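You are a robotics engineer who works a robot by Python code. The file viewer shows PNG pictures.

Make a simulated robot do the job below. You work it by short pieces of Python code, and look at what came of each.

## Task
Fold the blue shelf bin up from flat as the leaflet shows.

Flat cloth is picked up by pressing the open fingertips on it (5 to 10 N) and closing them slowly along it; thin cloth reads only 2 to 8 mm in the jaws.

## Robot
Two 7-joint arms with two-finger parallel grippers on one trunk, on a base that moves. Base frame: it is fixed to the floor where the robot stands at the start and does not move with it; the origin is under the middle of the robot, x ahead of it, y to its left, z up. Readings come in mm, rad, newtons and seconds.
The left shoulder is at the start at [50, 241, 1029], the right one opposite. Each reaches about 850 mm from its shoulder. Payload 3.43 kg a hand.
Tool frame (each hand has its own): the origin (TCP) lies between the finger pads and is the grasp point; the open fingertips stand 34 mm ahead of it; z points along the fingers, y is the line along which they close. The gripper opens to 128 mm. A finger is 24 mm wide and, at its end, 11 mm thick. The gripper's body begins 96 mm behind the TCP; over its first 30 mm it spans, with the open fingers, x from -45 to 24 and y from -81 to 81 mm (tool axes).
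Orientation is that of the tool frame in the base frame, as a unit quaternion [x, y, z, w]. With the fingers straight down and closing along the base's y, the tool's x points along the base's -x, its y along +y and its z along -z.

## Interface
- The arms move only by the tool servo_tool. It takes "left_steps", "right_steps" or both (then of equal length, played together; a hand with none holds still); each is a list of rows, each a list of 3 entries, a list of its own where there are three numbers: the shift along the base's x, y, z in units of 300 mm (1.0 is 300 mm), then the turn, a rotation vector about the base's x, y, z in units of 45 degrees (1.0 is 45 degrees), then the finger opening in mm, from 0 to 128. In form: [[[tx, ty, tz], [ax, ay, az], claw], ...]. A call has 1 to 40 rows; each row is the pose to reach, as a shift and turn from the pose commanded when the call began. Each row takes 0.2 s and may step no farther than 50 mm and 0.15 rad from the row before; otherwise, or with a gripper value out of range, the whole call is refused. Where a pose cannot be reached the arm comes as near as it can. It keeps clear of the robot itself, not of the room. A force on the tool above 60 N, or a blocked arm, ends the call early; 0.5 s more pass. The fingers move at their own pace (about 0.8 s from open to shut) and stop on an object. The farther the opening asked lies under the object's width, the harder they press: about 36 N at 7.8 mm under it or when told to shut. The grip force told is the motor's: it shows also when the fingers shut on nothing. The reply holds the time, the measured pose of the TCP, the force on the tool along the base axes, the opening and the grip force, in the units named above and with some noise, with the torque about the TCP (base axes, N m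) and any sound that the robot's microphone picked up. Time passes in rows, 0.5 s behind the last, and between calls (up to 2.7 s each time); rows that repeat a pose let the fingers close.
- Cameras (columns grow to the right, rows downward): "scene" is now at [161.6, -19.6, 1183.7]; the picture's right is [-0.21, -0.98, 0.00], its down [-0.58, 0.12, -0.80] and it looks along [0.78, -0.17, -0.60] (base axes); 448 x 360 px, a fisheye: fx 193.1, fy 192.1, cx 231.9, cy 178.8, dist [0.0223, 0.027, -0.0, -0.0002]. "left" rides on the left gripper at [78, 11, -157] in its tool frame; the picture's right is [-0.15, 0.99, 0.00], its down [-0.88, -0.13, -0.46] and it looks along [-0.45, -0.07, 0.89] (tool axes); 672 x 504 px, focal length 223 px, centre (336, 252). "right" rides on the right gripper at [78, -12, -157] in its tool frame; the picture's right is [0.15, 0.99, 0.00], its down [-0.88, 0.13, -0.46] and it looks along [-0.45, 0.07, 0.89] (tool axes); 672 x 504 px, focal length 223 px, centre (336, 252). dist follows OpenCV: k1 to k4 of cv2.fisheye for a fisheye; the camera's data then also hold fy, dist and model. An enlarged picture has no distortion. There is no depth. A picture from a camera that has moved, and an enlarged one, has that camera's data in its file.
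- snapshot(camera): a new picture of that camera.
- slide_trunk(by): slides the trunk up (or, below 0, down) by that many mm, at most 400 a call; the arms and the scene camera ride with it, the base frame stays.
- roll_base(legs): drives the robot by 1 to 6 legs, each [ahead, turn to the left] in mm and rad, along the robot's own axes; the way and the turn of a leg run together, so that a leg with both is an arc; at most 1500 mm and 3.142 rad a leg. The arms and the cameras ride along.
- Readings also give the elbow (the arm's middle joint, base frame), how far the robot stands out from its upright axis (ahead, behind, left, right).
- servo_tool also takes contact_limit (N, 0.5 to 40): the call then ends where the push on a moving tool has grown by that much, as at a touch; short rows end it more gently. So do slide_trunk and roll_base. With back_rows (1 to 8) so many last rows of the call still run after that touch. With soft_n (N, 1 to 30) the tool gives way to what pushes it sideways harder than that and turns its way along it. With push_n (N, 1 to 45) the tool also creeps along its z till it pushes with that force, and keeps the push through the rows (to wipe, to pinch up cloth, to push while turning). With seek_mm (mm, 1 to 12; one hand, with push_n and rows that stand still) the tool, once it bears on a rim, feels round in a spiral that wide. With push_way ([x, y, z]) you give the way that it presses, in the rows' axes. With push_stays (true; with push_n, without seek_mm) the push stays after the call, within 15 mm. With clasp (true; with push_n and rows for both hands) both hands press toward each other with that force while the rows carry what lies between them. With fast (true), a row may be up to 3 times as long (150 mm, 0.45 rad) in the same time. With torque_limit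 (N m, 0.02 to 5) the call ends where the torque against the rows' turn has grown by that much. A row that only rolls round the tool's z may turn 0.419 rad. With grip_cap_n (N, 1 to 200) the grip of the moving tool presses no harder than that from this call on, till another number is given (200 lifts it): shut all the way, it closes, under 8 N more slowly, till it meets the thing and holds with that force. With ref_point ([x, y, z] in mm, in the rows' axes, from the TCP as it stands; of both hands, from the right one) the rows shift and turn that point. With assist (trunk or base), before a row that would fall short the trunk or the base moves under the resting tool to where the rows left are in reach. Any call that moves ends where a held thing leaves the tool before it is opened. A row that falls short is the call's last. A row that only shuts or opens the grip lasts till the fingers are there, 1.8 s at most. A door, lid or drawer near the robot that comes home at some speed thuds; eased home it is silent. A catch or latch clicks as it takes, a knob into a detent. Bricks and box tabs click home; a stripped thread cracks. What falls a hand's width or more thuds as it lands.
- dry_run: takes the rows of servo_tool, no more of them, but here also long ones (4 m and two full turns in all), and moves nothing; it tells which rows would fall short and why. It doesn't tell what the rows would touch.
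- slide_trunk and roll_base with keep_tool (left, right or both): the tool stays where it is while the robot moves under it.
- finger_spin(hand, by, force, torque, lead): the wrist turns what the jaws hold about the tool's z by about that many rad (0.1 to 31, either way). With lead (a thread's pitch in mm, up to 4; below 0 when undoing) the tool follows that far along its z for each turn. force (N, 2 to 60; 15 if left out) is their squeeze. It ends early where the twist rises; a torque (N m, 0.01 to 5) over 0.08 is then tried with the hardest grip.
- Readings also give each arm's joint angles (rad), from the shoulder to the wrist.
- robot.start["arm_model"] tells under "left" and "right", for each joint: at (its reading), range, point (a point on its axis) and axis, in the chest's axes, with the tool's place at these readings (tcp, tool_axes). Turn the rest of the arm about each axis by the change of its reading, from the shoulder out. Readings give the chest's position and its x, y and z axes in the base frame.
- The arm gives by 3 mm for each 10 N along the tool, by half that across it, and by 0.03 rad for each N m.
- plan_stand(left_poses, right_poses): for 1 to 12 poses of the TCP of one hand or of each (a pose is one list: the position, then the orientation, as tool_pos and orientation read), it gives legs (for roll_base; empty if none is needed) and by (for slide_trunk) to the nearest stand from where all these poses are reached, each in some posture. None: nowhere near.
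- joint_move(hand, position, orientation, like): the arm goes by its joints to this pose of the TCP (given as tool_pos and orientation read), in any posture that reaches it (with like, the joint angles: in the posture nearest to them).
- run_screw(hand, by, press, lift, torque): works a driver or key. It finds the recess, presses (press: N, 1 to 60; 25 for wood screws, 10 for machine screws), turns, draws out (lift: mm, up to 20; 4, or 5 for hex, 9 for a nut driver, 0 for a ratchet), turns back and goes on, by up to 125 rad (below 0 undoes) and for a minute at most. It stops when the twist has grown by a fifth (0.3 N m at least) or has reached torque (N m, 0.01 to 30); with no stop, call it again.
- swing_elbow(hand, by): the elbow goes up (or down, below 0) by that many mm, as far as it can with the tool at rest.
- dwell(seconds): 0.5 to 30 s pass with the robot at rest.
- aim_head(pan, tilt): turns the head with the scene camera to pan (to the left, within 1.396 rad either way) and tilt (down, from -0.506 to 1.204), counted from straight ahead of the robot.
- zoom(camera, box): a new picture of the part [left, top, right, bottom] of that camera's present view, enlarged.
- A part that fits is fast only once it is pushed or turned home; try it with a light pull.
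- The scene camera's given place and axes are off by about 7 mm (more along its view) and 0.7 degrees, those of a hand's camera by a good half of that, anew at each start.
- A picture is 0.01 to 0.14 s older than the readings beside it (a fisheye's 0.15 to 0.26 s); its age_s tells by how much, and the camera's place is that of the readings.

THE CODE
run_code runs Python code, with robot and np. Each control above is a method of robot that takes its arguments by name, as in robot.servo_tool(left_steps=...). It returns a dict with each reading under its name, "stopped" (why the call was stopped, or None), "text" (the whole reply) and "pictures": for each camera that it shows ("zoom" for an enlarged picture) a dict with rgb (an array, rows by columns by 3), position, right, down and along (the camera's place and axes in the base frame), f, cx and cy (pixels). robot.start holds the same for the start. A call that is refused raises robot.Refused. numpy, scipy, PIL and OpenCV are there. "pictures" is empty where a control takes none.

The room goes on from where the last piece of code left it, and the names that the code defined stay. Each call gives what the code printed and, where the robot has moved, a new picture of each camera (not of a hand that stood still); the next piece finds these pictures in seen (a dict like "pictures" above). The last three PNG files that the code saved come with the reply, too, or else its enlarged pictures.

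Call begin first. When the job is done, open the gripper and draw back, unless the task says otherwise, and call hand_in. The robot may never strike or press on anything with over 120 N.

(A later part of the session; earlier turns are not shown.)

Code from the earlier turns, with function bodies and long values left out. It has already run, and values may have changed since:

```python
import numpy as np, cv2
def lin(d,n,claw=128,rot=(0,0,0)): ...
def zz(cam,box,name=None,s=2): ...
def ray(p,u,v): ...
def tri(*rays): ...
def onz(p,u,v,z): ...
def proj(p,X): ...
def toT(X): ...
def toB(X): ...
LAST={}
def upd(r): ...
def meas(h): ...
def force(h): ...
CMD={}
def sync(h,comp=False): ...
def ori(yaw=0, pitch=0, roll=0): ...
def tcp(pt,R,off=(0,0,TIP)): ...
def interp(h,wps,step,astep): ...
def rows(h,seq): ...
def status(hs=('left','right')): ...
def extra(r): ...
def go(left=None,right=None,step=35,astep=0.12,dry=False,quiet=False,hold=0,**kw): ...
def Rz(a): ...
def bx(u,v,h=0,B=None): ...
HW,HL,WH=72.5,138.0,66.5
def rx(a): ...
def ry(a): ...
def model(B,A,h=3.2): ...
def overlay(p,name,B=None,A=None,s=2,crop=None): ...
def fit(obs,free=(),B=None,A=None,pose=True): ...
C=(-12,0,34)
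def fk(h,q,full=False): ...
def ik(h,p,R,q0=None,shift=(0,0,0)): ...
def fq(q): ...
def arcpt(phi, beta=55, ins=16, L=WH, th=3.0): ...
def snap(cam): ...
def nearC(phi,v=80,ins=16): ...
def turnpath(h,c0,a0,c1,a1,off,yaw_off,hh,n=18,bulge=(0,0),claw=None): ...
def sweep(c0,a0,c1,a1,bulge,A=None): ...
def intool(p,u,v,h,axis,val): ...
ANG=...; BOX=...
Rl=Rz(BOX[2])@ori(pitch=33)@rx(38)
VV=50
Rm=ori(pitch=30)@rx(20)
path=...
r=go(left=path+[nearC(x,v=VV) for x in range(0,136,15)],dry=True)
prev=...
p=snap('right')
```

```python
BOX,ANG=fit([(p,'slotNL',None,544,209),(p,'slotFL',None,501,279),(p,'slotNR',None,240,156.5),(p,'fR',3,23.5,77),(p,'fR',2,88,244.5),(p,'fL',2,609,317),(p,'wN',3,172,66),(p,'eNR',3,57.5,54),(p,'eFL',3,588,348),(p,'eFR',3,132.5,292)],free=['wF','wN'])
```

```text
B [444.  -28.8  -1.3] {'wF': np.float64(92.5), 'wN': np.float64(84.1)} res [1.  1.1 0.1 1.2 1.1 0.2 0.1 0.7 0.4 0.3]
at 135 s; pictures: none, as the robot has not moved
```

```python
VV=25
go(left=[nearC(x,v=VV,ins=14) for x in (76,85,95,105,115,122,128,134)],step=8,hold=5)
go(left=[nearC(x,v=VV,ins=14) for x in (120,110,100,90,80,72)],step=10,hold=3)
p=snap('right');ANG['wN']=90;overlay(p,'a.png')
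```

```text
left: tip [394.1  -3.8 817.2] err [-2.1 -0.7  1.3] aerr [-0.1  0.2 -0.3] F [-6.9  1.   1. ] Tq [ 0. 13. -4.]cNm open 0.0 grip 26.7 q [0.93, 0.73, -1.3, 1.98, -2.3, 0.77, -2.07] elb [149.9 434.4 994.4]
left: tip [343.7  -0.1 824.8] err [ 0.7  1.7 -0.3] aerr [ 0.1 -0.2 -0.2] F [-0.2 -0.  -0.1] Tq [-1.  2.  2.]cNm open 0.0 grip 26.1 q [0.85, 0.79, -1.28, 2.18, -2.44, 0.85, -1.93] elb [127.  449.6 993. ]
at 141 s; pictures: scene, left, a.png
```

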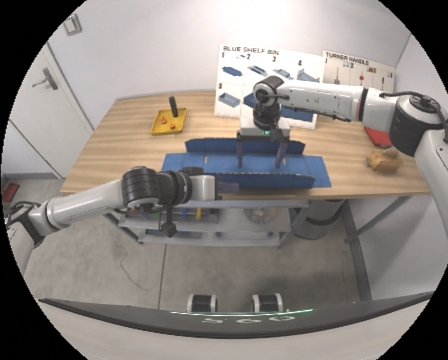

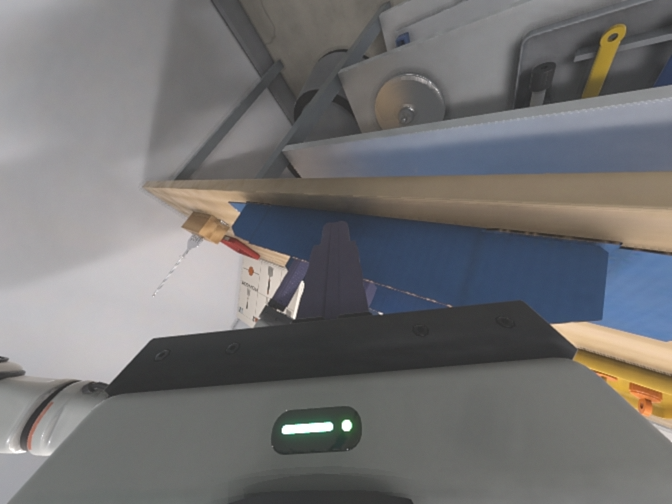

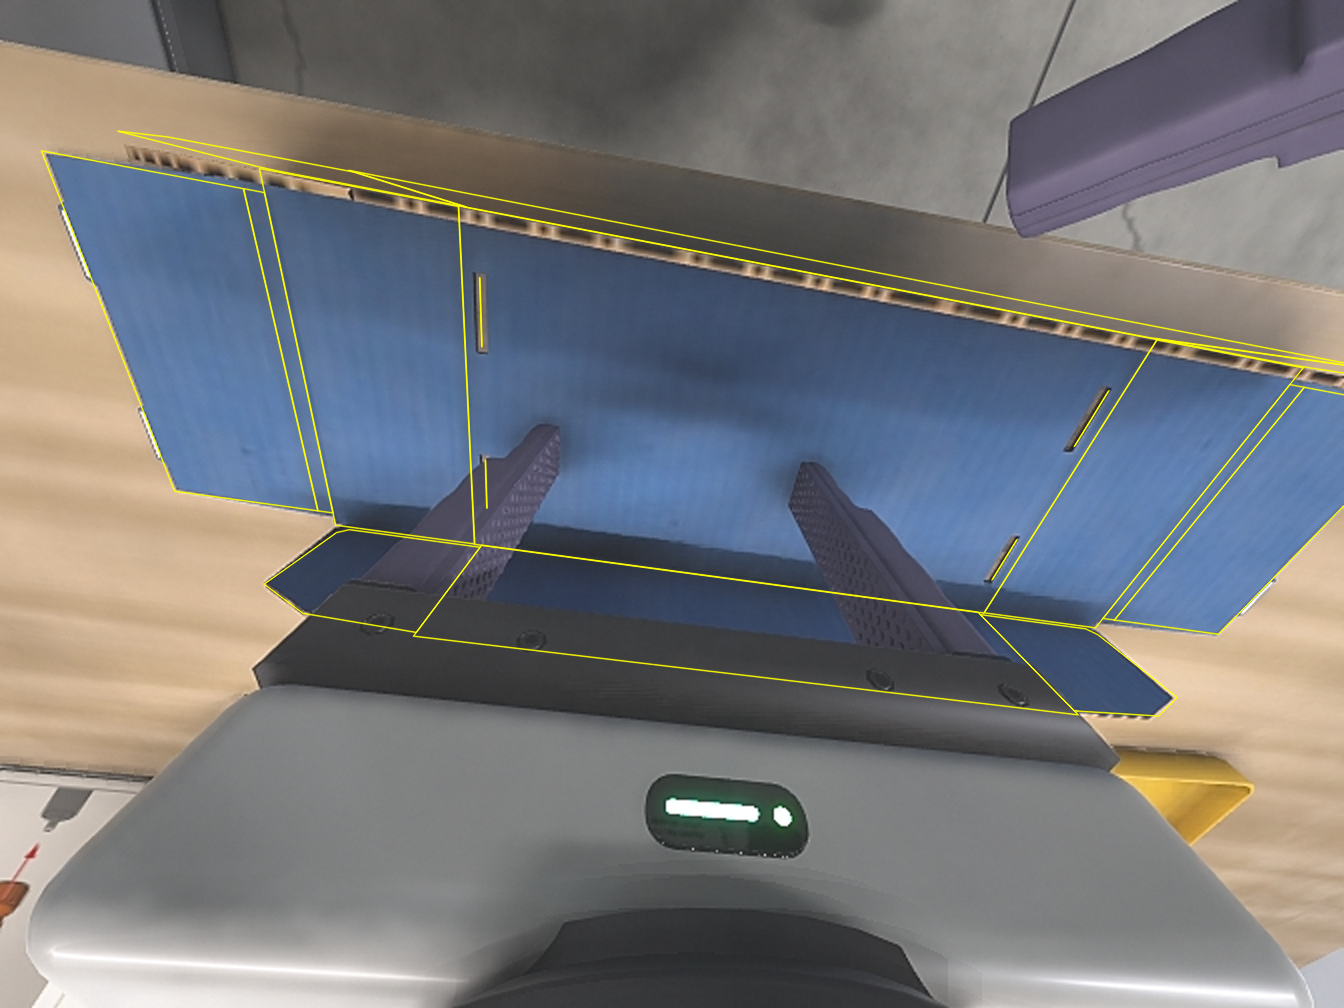

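```python
ANG['wN']=91.5;ANG['wF']=91
def fpts(op=0):
    return np.array([(x,s*(y+op/2),z) for x in(-12,12) for s in(-1,1) for y,z in((10,34),(11,28),(11,1.5),(16,1),(18,-22))],float)
def earwp(n,m,b,R,rho=46,htip=16,gap=0):
    s=-1 if n=='N' else 1;t=1 if m=='L' else -1;a=np.radians(b)
    g=np.array([-s*np.sin(a),t*np.cos(a),0]);nn=np.array([s*np.cos(a),t*np.sin(a),0]);o=np.array([s*HW,t*134.5,0])
    Q=(Rz(-BOX[2])@R@(fpts()-[0,0,34]).T).T
    d=-(Q@nn).min()+1.6+gap
    c=o+rho*g+d*nn
    return (tcp(bx(c[0],c[1],htip),R),R,0)
Re=Rz(BOX[2])@ori(roll=-18)
go(left=[(CMD['left'][0]+[-25,30,50],Rl,0),(tcp(bx(-115,150,110),Rm),Rm,0),(tcp(bx(-105,185,100),Re),Re,0)],step=25)
r=upd(robot.roll_base(legs=[[70,0]],keep_tool='both'));extra(r);print(toT(LAST['chest position']));status()
pN=[earwp('N','L',0,Re,gap=10)]+[earwp('N','L',b,Re) for b in range(0,131,10)]
pF=[earwp('F','L',0,Re,gap=10)]+[earwp('F','L',b,Re) for b in range(0,131,10)]
go(left=pN+pF,dry=True)
```

```text
left: tip [342.9 158.7 879.7] err [-0.1  0.3  0.3] aerr [-0.2  0.3 -0. ] F [-0.7 -0.   0.1] Tq [-1. -0.  6.]cNm open 0.0 grip 26.9 q [1.24, 0.88, -1.16, 1.87, -1.54, 1.52, -2.22] elb [ 154.   467.7 1078.4]
[ -28.9    0.4 1141. ]
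left: tip [342.  159.5 880.6] err [-1.3  1.1  1.2] aerr [-0.1 -0.1  0.1] F [0.5 0.1 0.4] Tq [2. 0. 1.]cNm open 0.0 grip 26.5 q [1.18, 1.02, -1.14, 2.15, -1.53, 1.49, -2.07] elb [ 191.2  496.3 1083.6]
right: tip [458.3 -76.5 783.4] err [ 1.2  1.6 10.6] aerr [-0.  -0.7 -0.4] F [ 1.5 -1.4 19. ] Tq [-16.  11. -20.]cNm open 109.7 grip 0.1 q [1.62, 0.34, -1.93, 1.5, -1.5, 1.23, -1.99] elb [ 320.3 -326.5 1149.3]
every row is in reach
at 146 s; pictures: scene, left
```

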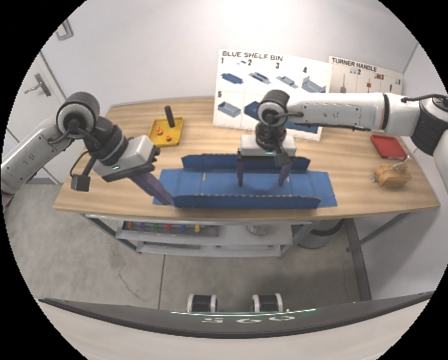

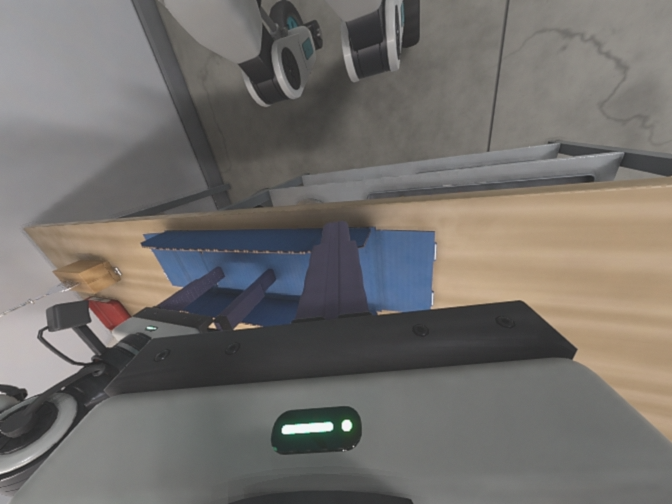

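```python
go(left=[pN[0]],step=15,hold=1)
go(left=pN[1:6],step=8,hold=3)
go(left=pN[6:11],step=8,hold=3)
ANG['eNL']=90
p=snap('right');overlay(p,'a.png')
```

```text
left: tip [351.1 154.9 795.9] err [-1.   1.1  0.5] aerr [-0.1 -0.1  0.1] F [0.  0.  0.2] Tq [-1. -2. -3.]cNm open 0.0 grip 26.6 q [1.02, 0.98, -1.23, 2.08, -1.72, 1.34, -2.14] elb [ 185.4  487.5 1049.1]
left: tip [392.  154.3 795.1] err [-0.2  1.3 -0.3] aerr [-0.1  0.  -0. ] F [-0.4  0.9 -0.7] Tq [ 2.  6. -1.]cNm open 0.0 grip 26.5 q [1.06, 0.9, -1.22, 1.92, -1.7, 1.36, -2.22] elb [ 204.8  472.2 1047.2]
left: tip [418.8 118.6 794.4] err [-2.   1.3 -1. ] aerr [-0.1  0.  -0. ] F [-0.7  1.4 -1.4] Tq [1. 1. 1.]cNm open 0.0 grip 26.7 q [1.1, 0.75, -1.24, 1.79, -1.72, 1.39, -2.2] elb [ 237.2  442.2 1035.7]
at 153 s; pictures: scene, left, a.png
```

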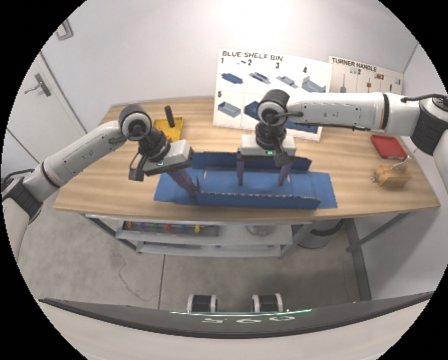

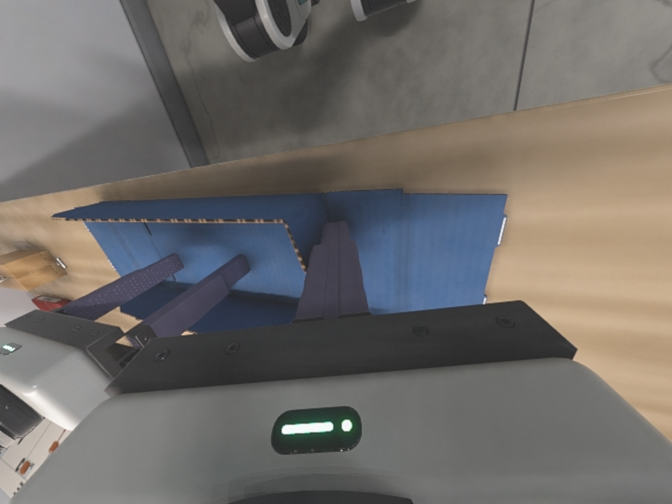

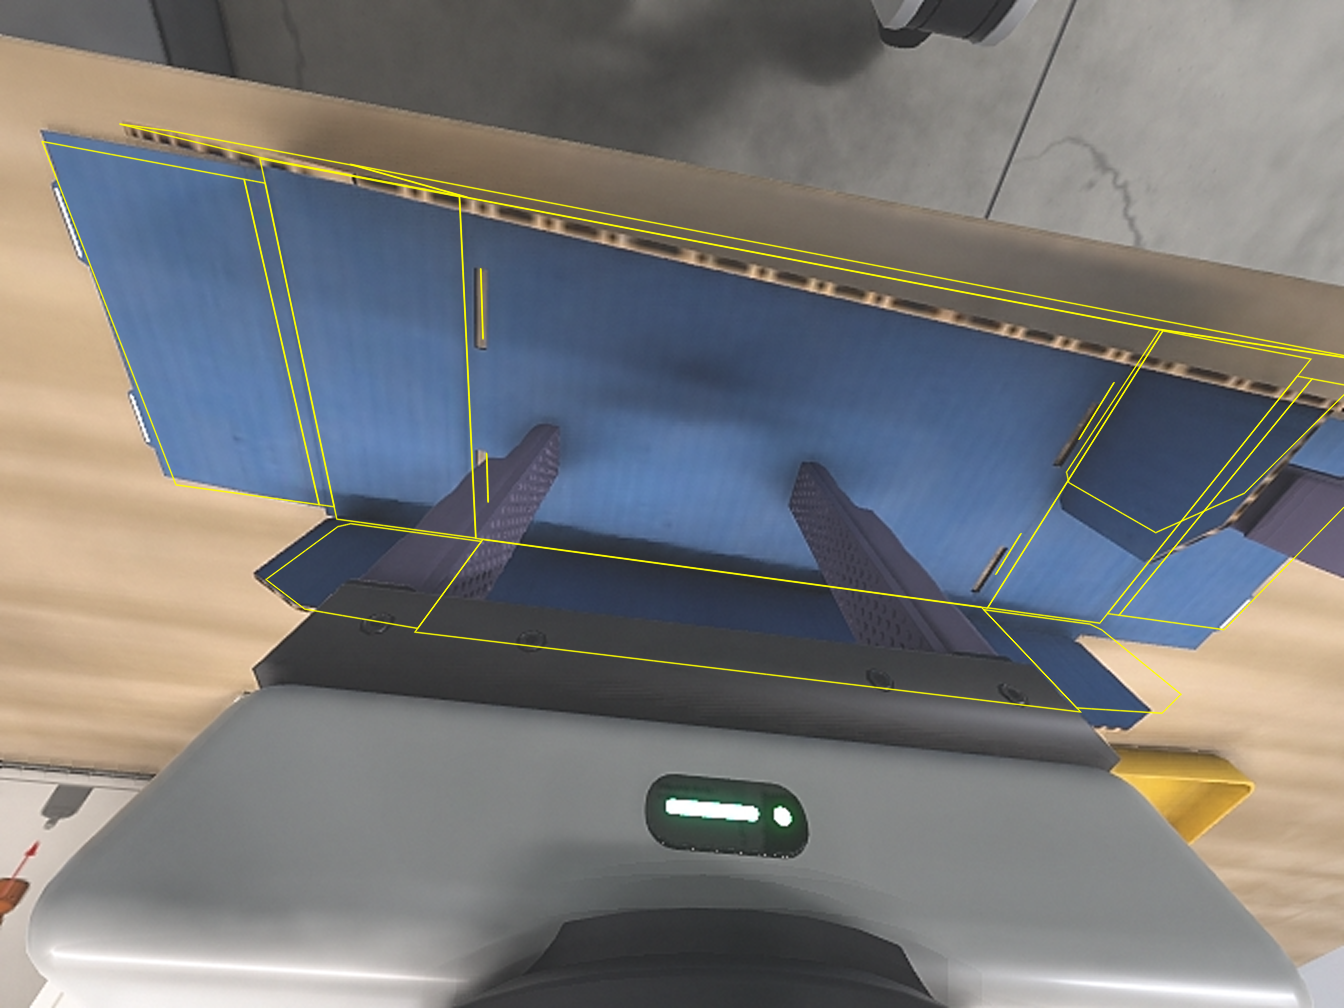

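```python
BOX,ANG=fit([(p,'slotNL',None,538,218),(p,'slotFL',None,495,285),(p,'slotNR',None,240.5,154),(p,'fR',3,20.5,65),(p,'fR',2,82,237.5),(p,'fL',2,598,324.5),(p,'wN',3,177,91),(p,'eNL',3,576,281),(p,'eNL',2,530.5,251),(p,'eFL',3,575,356),(p,'eFR',3,127,288)],free=['wF','wN','eNL'])
go(left=[earwp('N','L',b,Re) for b in range(90,131,10)],step=6,hold=3)
p=snap('right');ANG['eNL']=130;overlay(p,'b.png',crop=(336,100,672,400),s=3)
go(left=[earwp('N','L',b,Re) for b in range(120,59,-10)],step=10,hold=2)
p=snap('right');ANG['eNL']=86;overlay(p,'a.png')
```

```text
B [450.5 -31.   -3.4] {'wF': np.float64(90.6), 'wN': np.float64(92.7), 'eNL': np.float64(82.9)} res [0.9 0.4 0.5 0.7 0.6 0.3 0.3 2.  1.7 0.4 0.3]
left: tip [430.8  89.8 795.3] err [-0.1  1.8 -0.1] aerr [-0.1 -0.1 -0.1] F [-0.3  2.7 -0.6] Tq [ 8.  3. -1.]cNm open 0.0 grip 26.4 q [1.12, 0.66, -1.25, 1.73, -1.74, 1.39, -2.17] elb [ 254.6  415.5 1034.1]
left: tip [419.1 143.6 794.9] err [-1.   1.5 -0.5] aerr [-0.1  0.  -0. ] F [-0.1 -0.   0.8] Tq [ 2. -1.  0.]cNm open 0.0 grip 26.4 q [1.08, 0.82, -1.22, 1.8, -1.69, 1.38, -2.26] elb [ 223.6  454.3 1045.3]
at 158 s; pictures: scene, left, b.png, a.png
```

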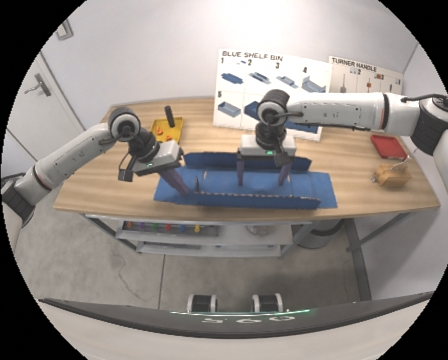

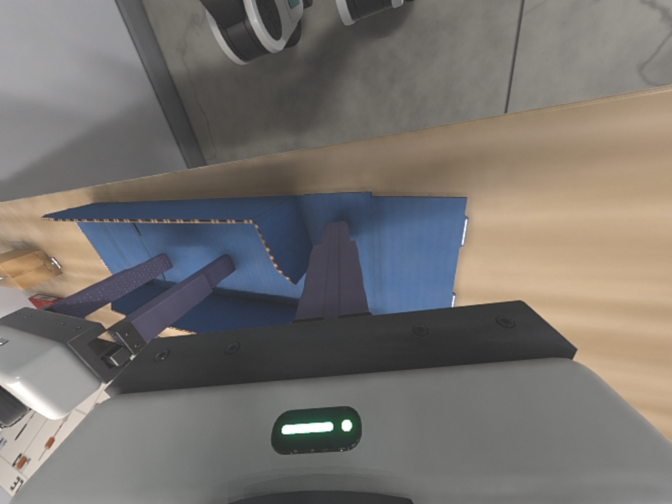

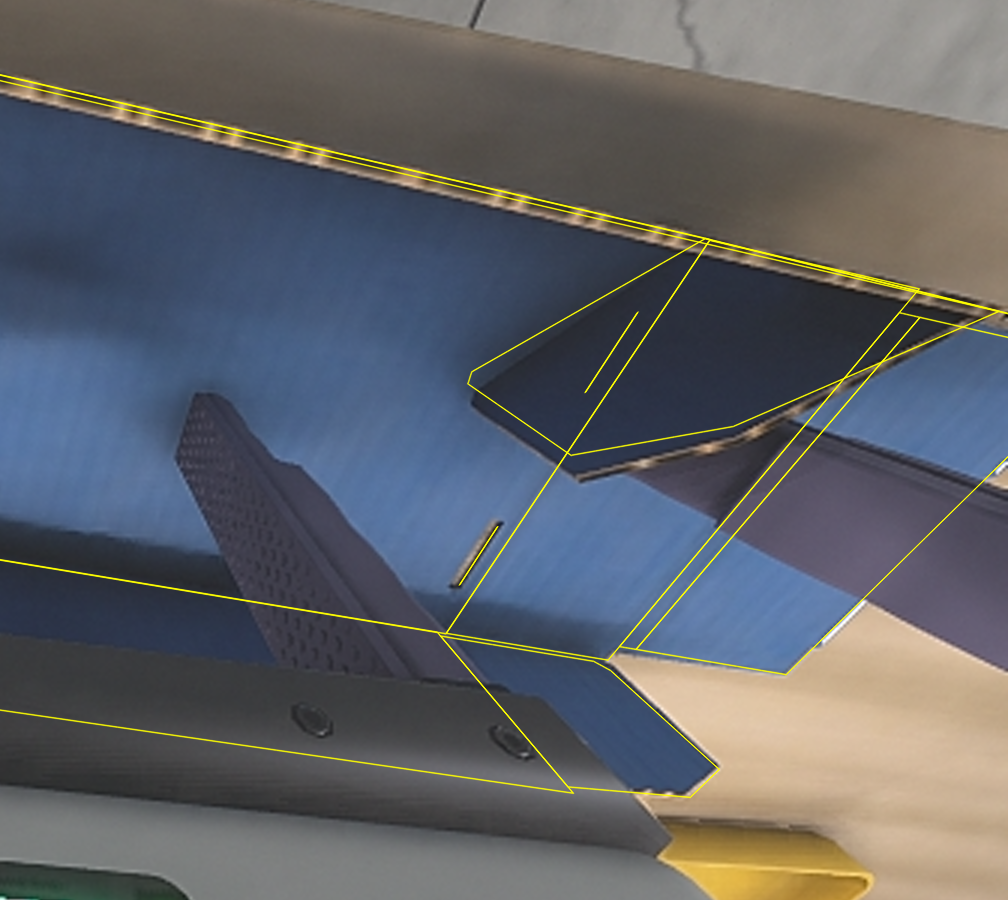

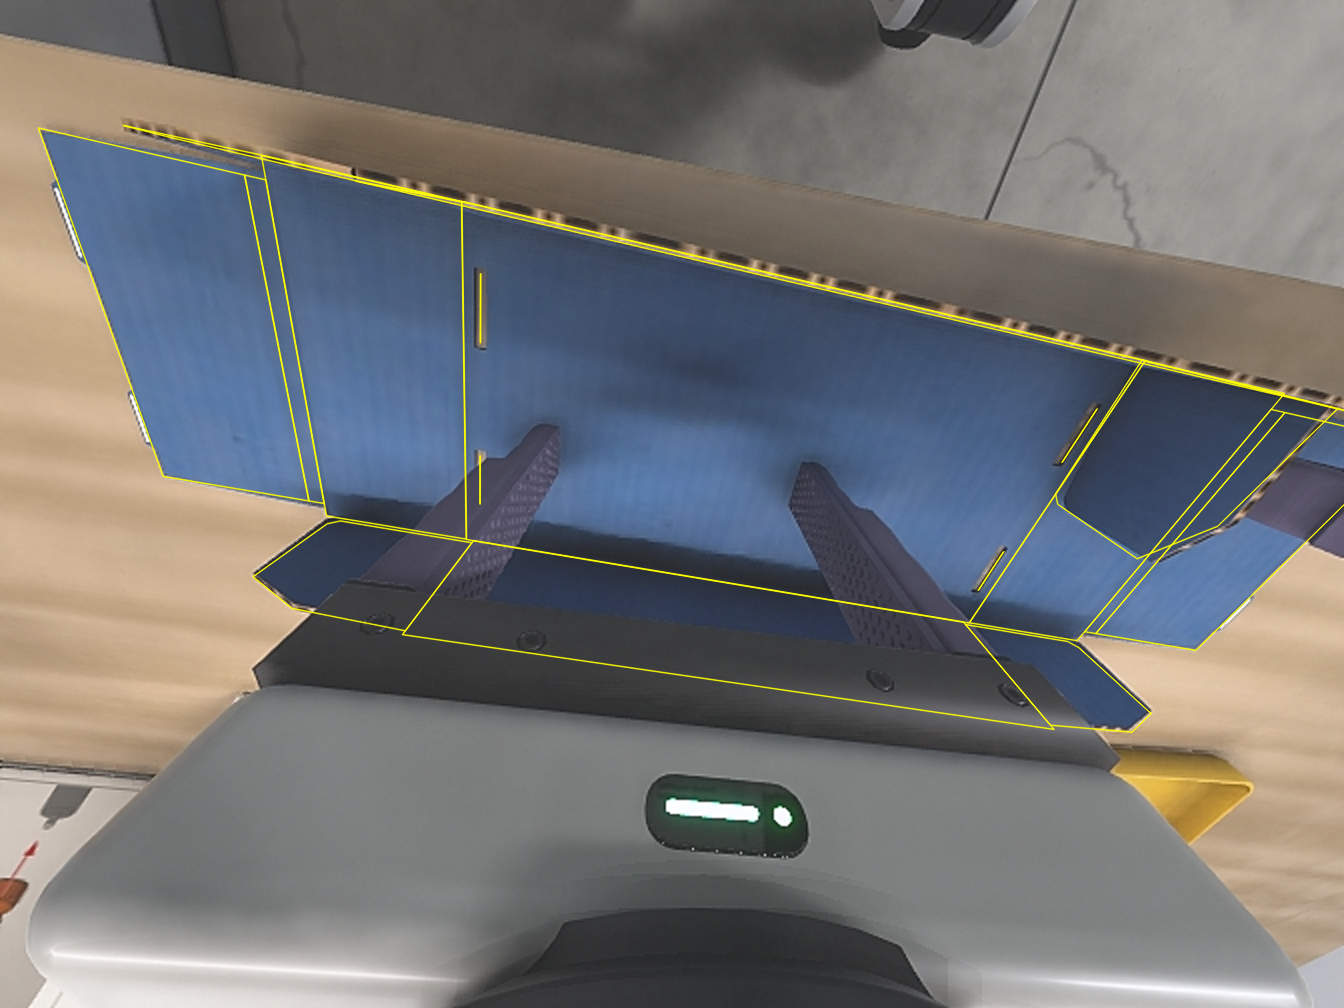

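```python
ANG['eNL']=83
Re=Rz(BOX[2])@ori(roll=-18)
pF=[earwp('F','L',0,Re,gap=10)]+[earwp('F','L',b,Re) for b in range(0,131,10)]
go(left=[(CMD['left'][0]+[0,15,80],Re,0),(pF[0][0]+[0,0,80],Re,0)],step=25,quiet=True)
go(left=[pF[0]],step=15,hold=1)
go(left=pF[1:11],step=8,hold=2)
ANG['eFL']=88
p=snap('right');overlay(p,'a.png')
```

```text
left: tip [555.4 143.4 796. ] err [-1.5 -0.   0.6] aerr [-0.1  0.2  0.1] F [ 0.4 -0.2  0.4] Tq [-2.  1. -5.]cNm open 0.0 grip 26.7 q [1.24, 0.46, -1.22, 1.05, -1.64, 1.45, -2.69] elb [ 292.5  361.3 1051.7]
left: tip [484.  112.7 794.4] err [-1.5 -0.  -1. ] aerr [0.  0.1 0.1] F [ 1.8  0.8 -0.7] Tq [ 2. -6.  3.]cNm open 0.0 grip 26.6 q [1.16, 0.6, -1.23, 1.48, -1.68, 1.42, -2.4] elb [ 266.7  401.1 1039. ]
at 166 s; pictures: scene, left, a.png
```

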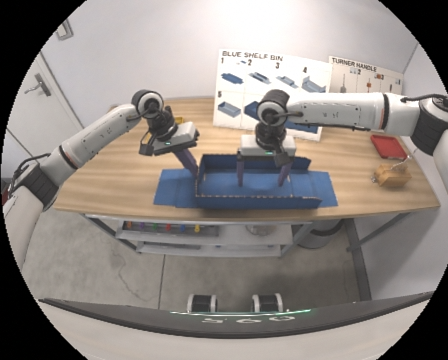

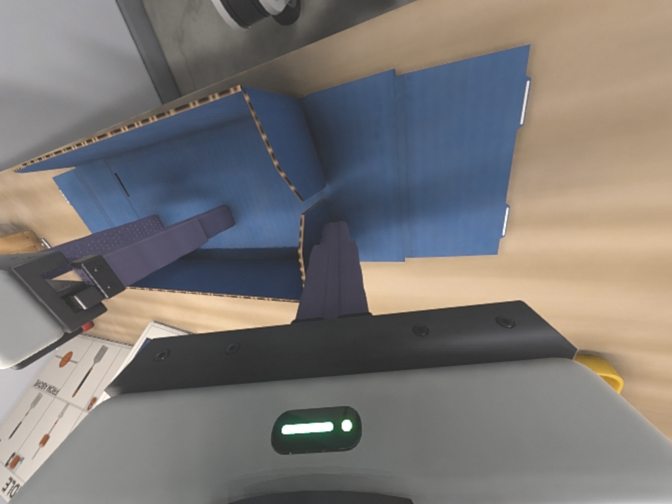

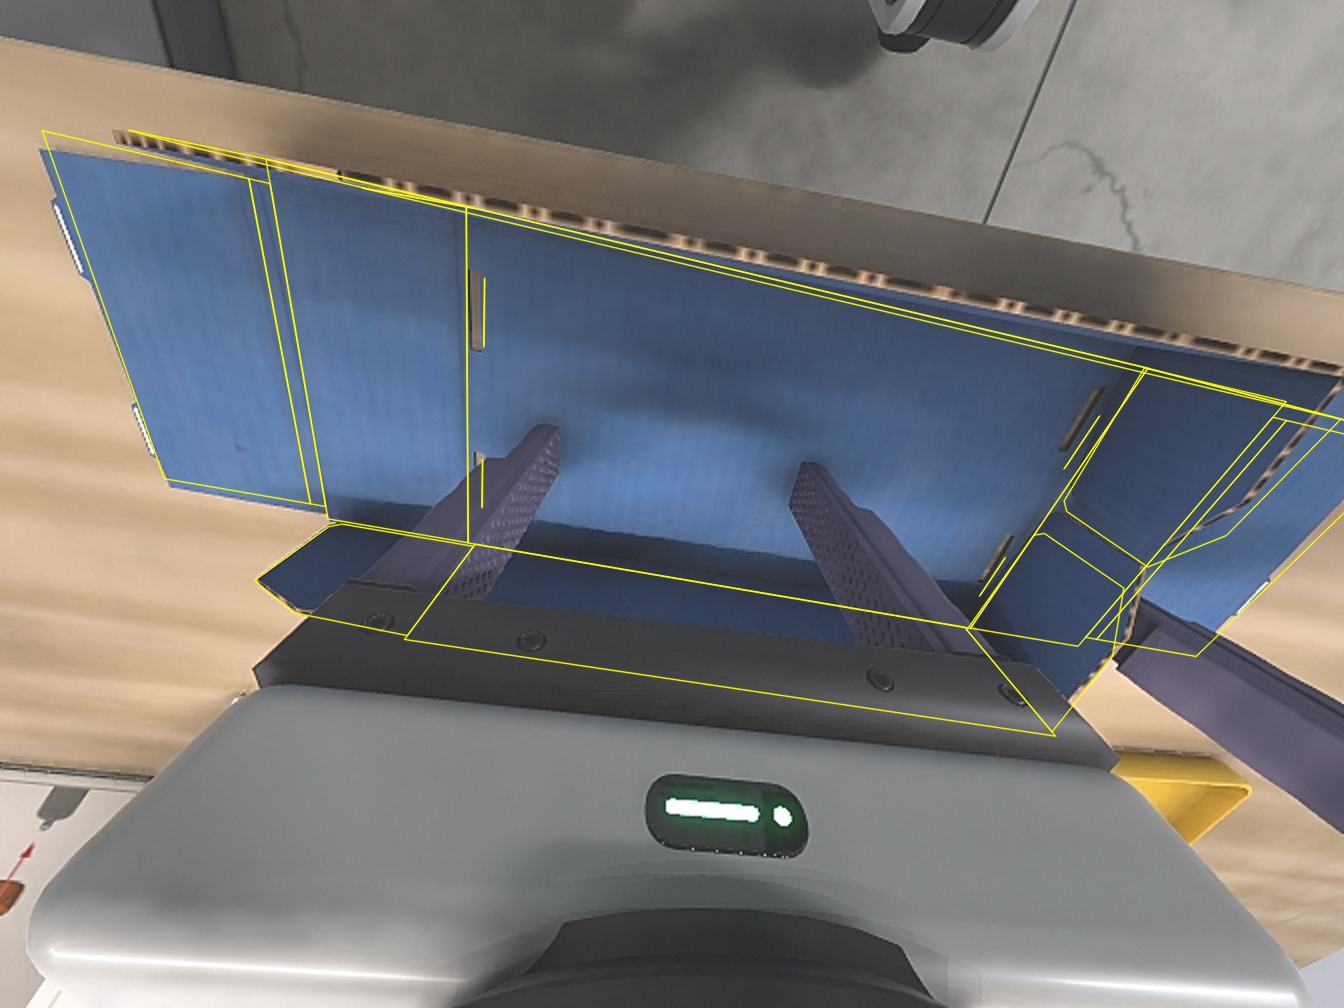

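```python
BOX,ANG=fit([(p,'slotNL',None,541,209.5),(p,'slotNR',None,238,155.5),(p,'fR',3,20,74.5),(p,'fR',2,84.5,243.5),(p,'wN',3,169.5,89),(p,'eFR',3,128,291),(seen['left'],'fL',3,530,44.5),(seen['left'],'fL',2,497,254)],free=['wF','wN'])
go(left=[earwp('F','L',b,Re) for b in (90,100,110,120,126,131)],step=6,hold=3)
go(left=[earwp('F','L',b,Re) for b in range(120,59,-10)],step=10,hold=2)
p=snap('right');ANG['eFL']=84;overlay(p,'a.png');overlay(snap('left'),'b.png')
```

```text
B [445.3 -32.3  -1.2] {'wF': np.float64(92.6), 'wN': np.float64(92.0)} res [2.3 0.1 0.9 0.6 0.6 0.4 1.7 1.8]
left: tip [473.7  85.1 796.3] err [-0.9  1.1  0.9] aerr [0.  0.1 0.1] F [-0.4  0.7 -0.2] Tq [ 4. -2. -1.]cNm open 0.0 grip 26.0 q [1.16, 0.56, -1.25, 1.51, -1.71, 1.41, -2.32] elb [ 273.1  387.  1038. ]
left: tip [488.5 139.3 795.6] err [-1.1  1.6  0.2] aerr [-0.1 -0.   0.1] F [ 0.3 -0.4 -0.6] Tq [-0. -3.  1.]cNm open 0.0 grip 25.8 q [1.16, 0.65, -1.22, 1.46, -1.66, 1.42, -2.46] elb [ 258.8  413.8 1041.2]
at 171 s; pictures: scene, left, a.png, b.png
```

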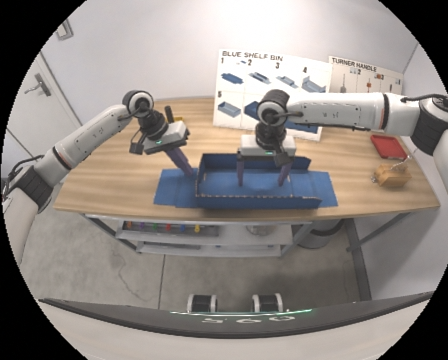

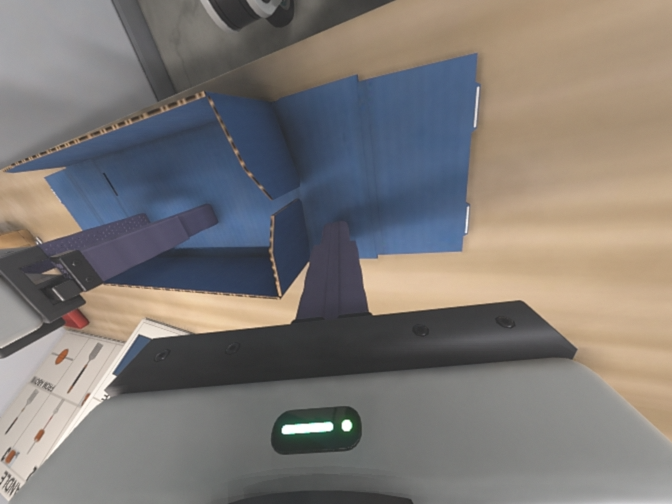

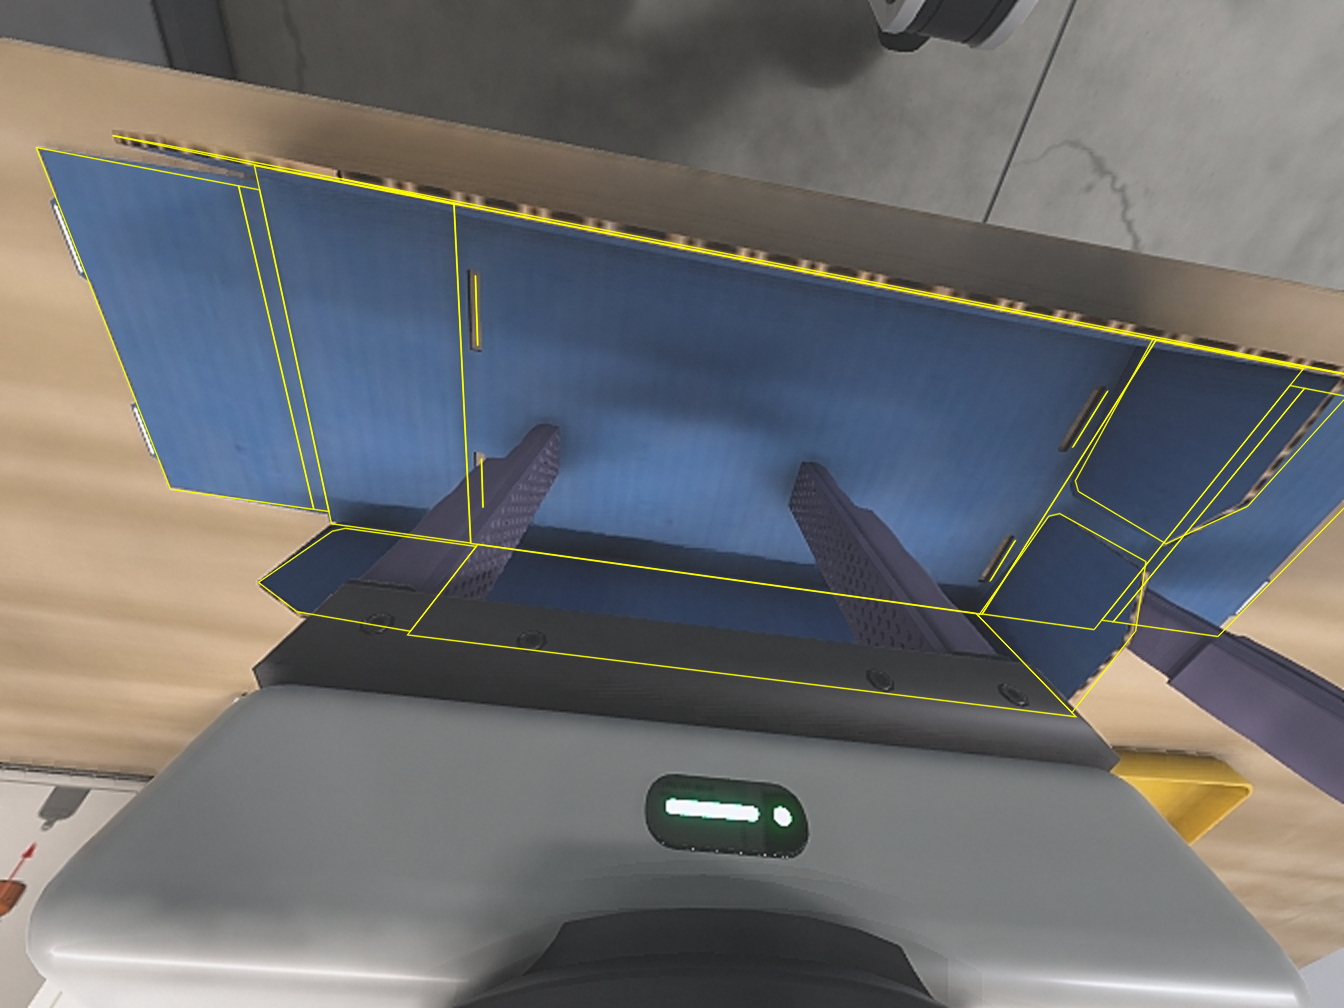

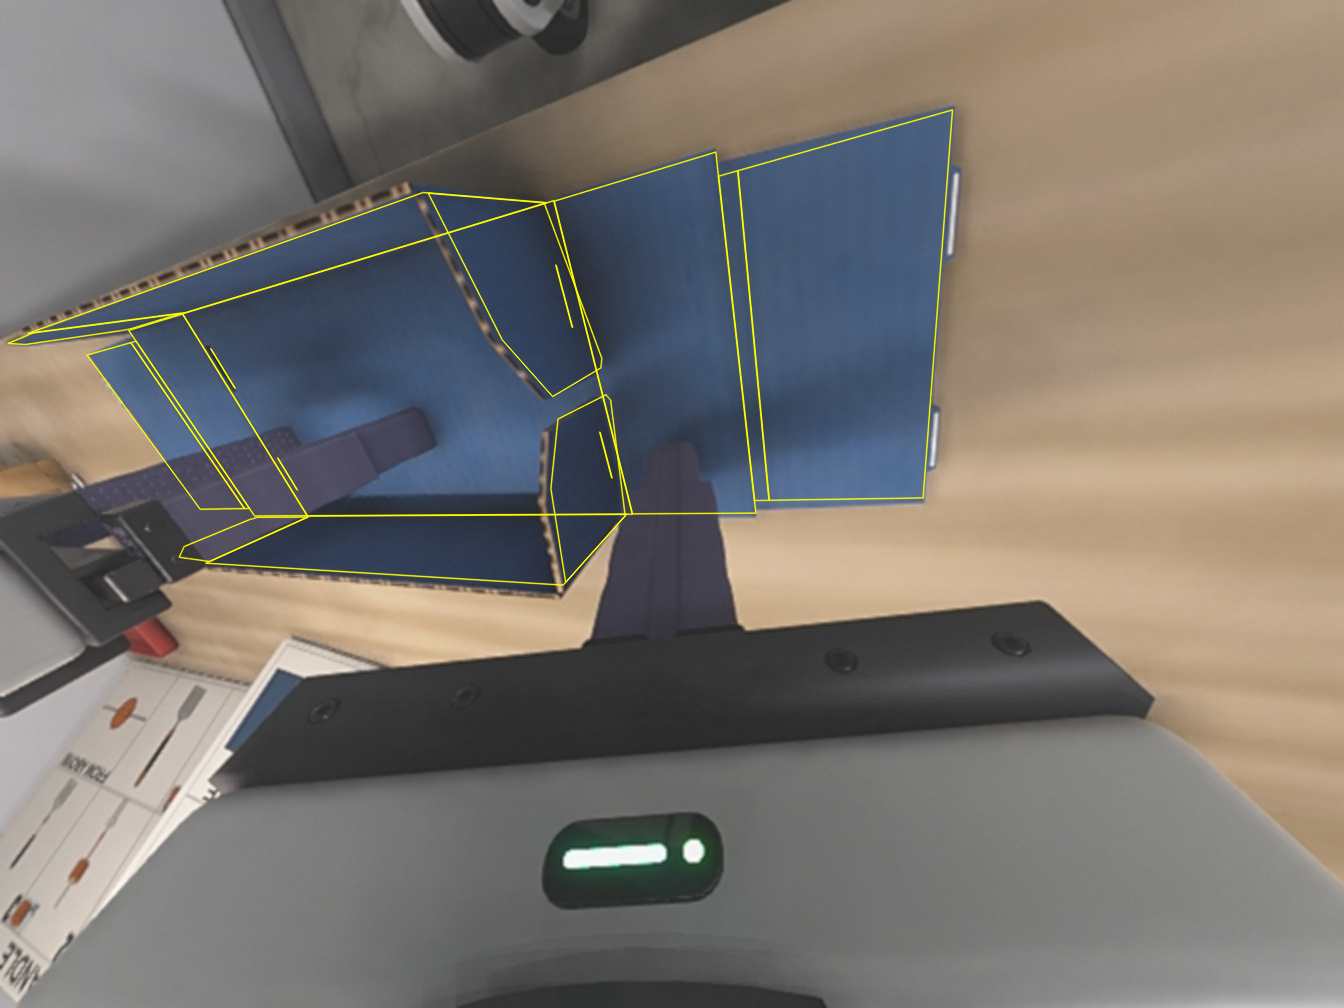

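```python
ANG['eFL']=86;ANG['eNL']=84
pc,Rc=CMD['right']
Rer=Rz(BOX[2])@ori(roll=18)
go(right=[(pc+[0,0,20],Rc),(pc+[0,0,115],Rc)],left=[(CMD['left'][0]+[0,10,90],Re,0)],step=15,quiet=True)
Rh=ori(yaw=BOX[2])
pN=[earwp('N','R',0,Rer,gap=10)]+[earwp('N','R',b,Rer) for b in range(0,131,10)]
go(right=[(pN[0][0]+[0,0,90],Rer,0)],step=25,hold=1)
go(left=[(tcp(bx(0,30,105),Rh),Rh,110)],step=20,hold=2)
p=snap('left');overlay(p,'a.png')
```

```text
right: tip [ 346.4 -209.7  895.1] err [0.9 1.  9.7] aerr [ 0.1 -0.2 -0.5] F [-0.7 -0.6 -0.9] Tq [ 3. -3. -2.]cNm open 0.0 grip 26.0 q [1.77, 1.2, -1.77, 2.15, -1.33, 1.26, -2.2] elb [ 151.1 -521.2 1163.7]
left: tip [445.2  -1.7 885.2] err [-0.7  0.6  0.8] aerr [0.1 0.1 0. ] F [-0.3 -0.3  0.1] Tq [-2. -1. -2.]cNm open 109.7 grip 0.1 q [1.44, 0.16, -1.36, 1.42, -1.73, 1.74, -1.93] elb [ 326.2  272.  1109.2]
at 178 s; pictures: scene, right, left, a.png
```

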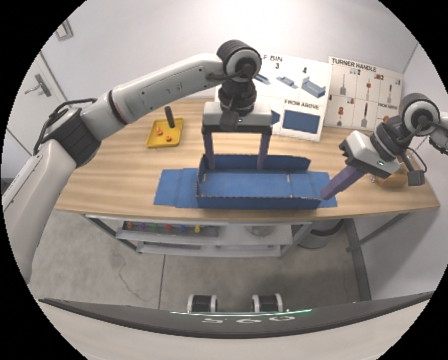

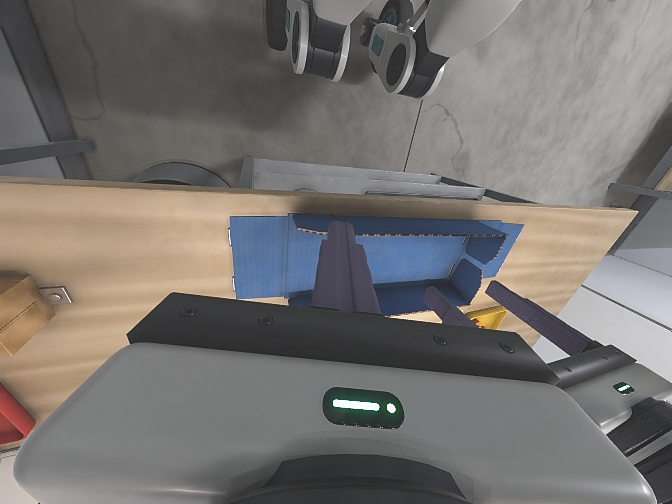

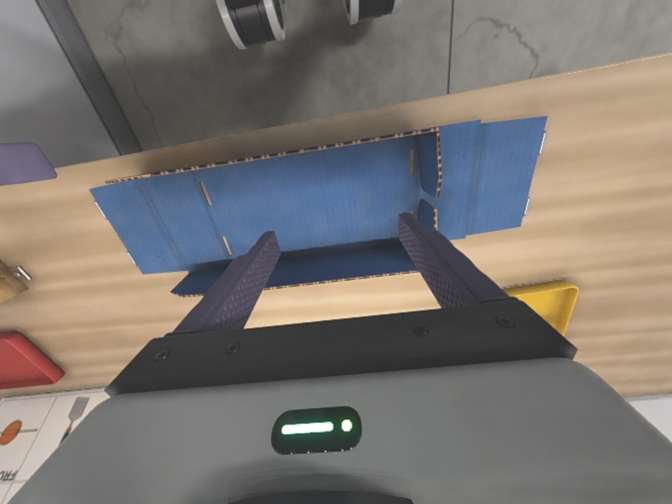

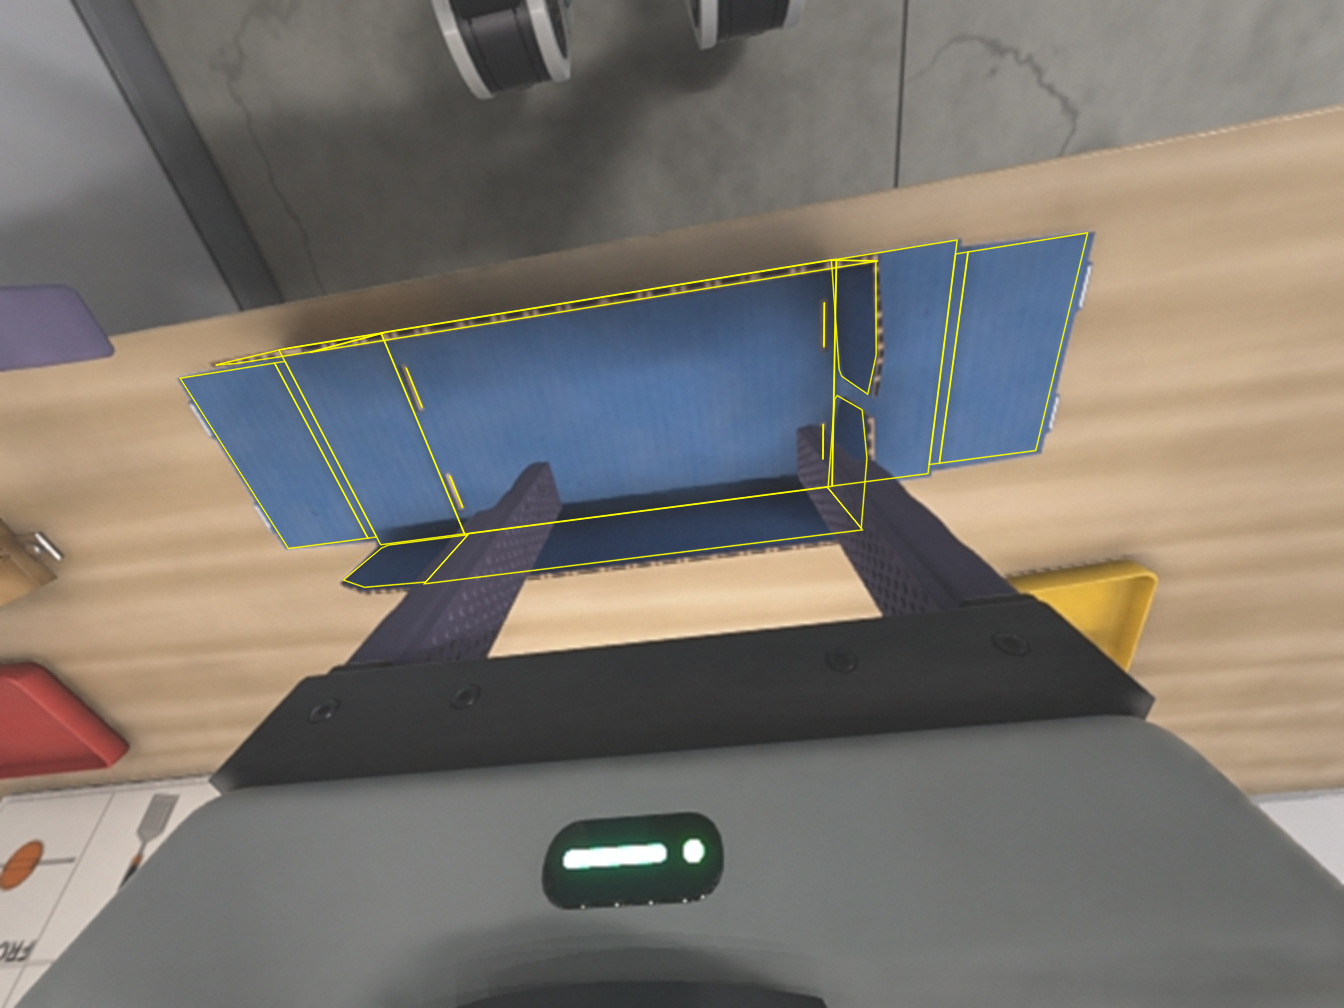

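```python
upd(robot.dwell(seconds=0.5));sync('right')
go(left=[(tcp(bx(0,25,14),Rh),Rh,110)],step=15,hold=1,quiet=True)
go(left=[(tcp(bx(0,25,3.4-11),Rh),Rh,110)],step=3,hold=3)
go(right=[pN[0]],step=15,hold=1)
go(right=pN[1:11],step=8,hold=2)
ANG['eNR']=86
p=snap('left');overlay(p,'a.png')
```

```text
left: tip [444.6  -5.5 782.4] err [-1.3  1.9 10.6] aerr [ 0.  -0.   0.1] F [-3.1  4.3 22.9] Tq [12. 16.  1.]cNm open 109.7 grip 0.0 q [1.29, 0.14, -1.48, 1.36, -1.85, 1.57, -1.96] elb [ 316.4  264.9 1058. ]
right: tip [ 346.8 -210.2  796.7] err [1.2 0.4 1.3] aerr [ 0.1 -0.4  0. ] F [-0.5 -0.5 -0.5] Tq [-3. -3.  2.]cNm open 0.0 grip 26.8 q [1.57, 1.16, -1.9, 2.09, -1.54, 1.03, -2.24] elb [ 163.4 -517.6 1139.6]
right: tip [ 417.1 -177.7  795.4] err [ 1.2 -0.3 -0. ] aerr [-0.  -0.3  0. ] F [-0.5  0.2  0. ] Tq [-7.  5.  5.]cNm open 0.0 grip 26.5 q [1.57, 0.92, -1.87, 1.83, -1.44, 1.03, -2.29] elb [ 224.3 -474.  1139.2]
at 189 s; pictures: scene, right, left, a.png
```

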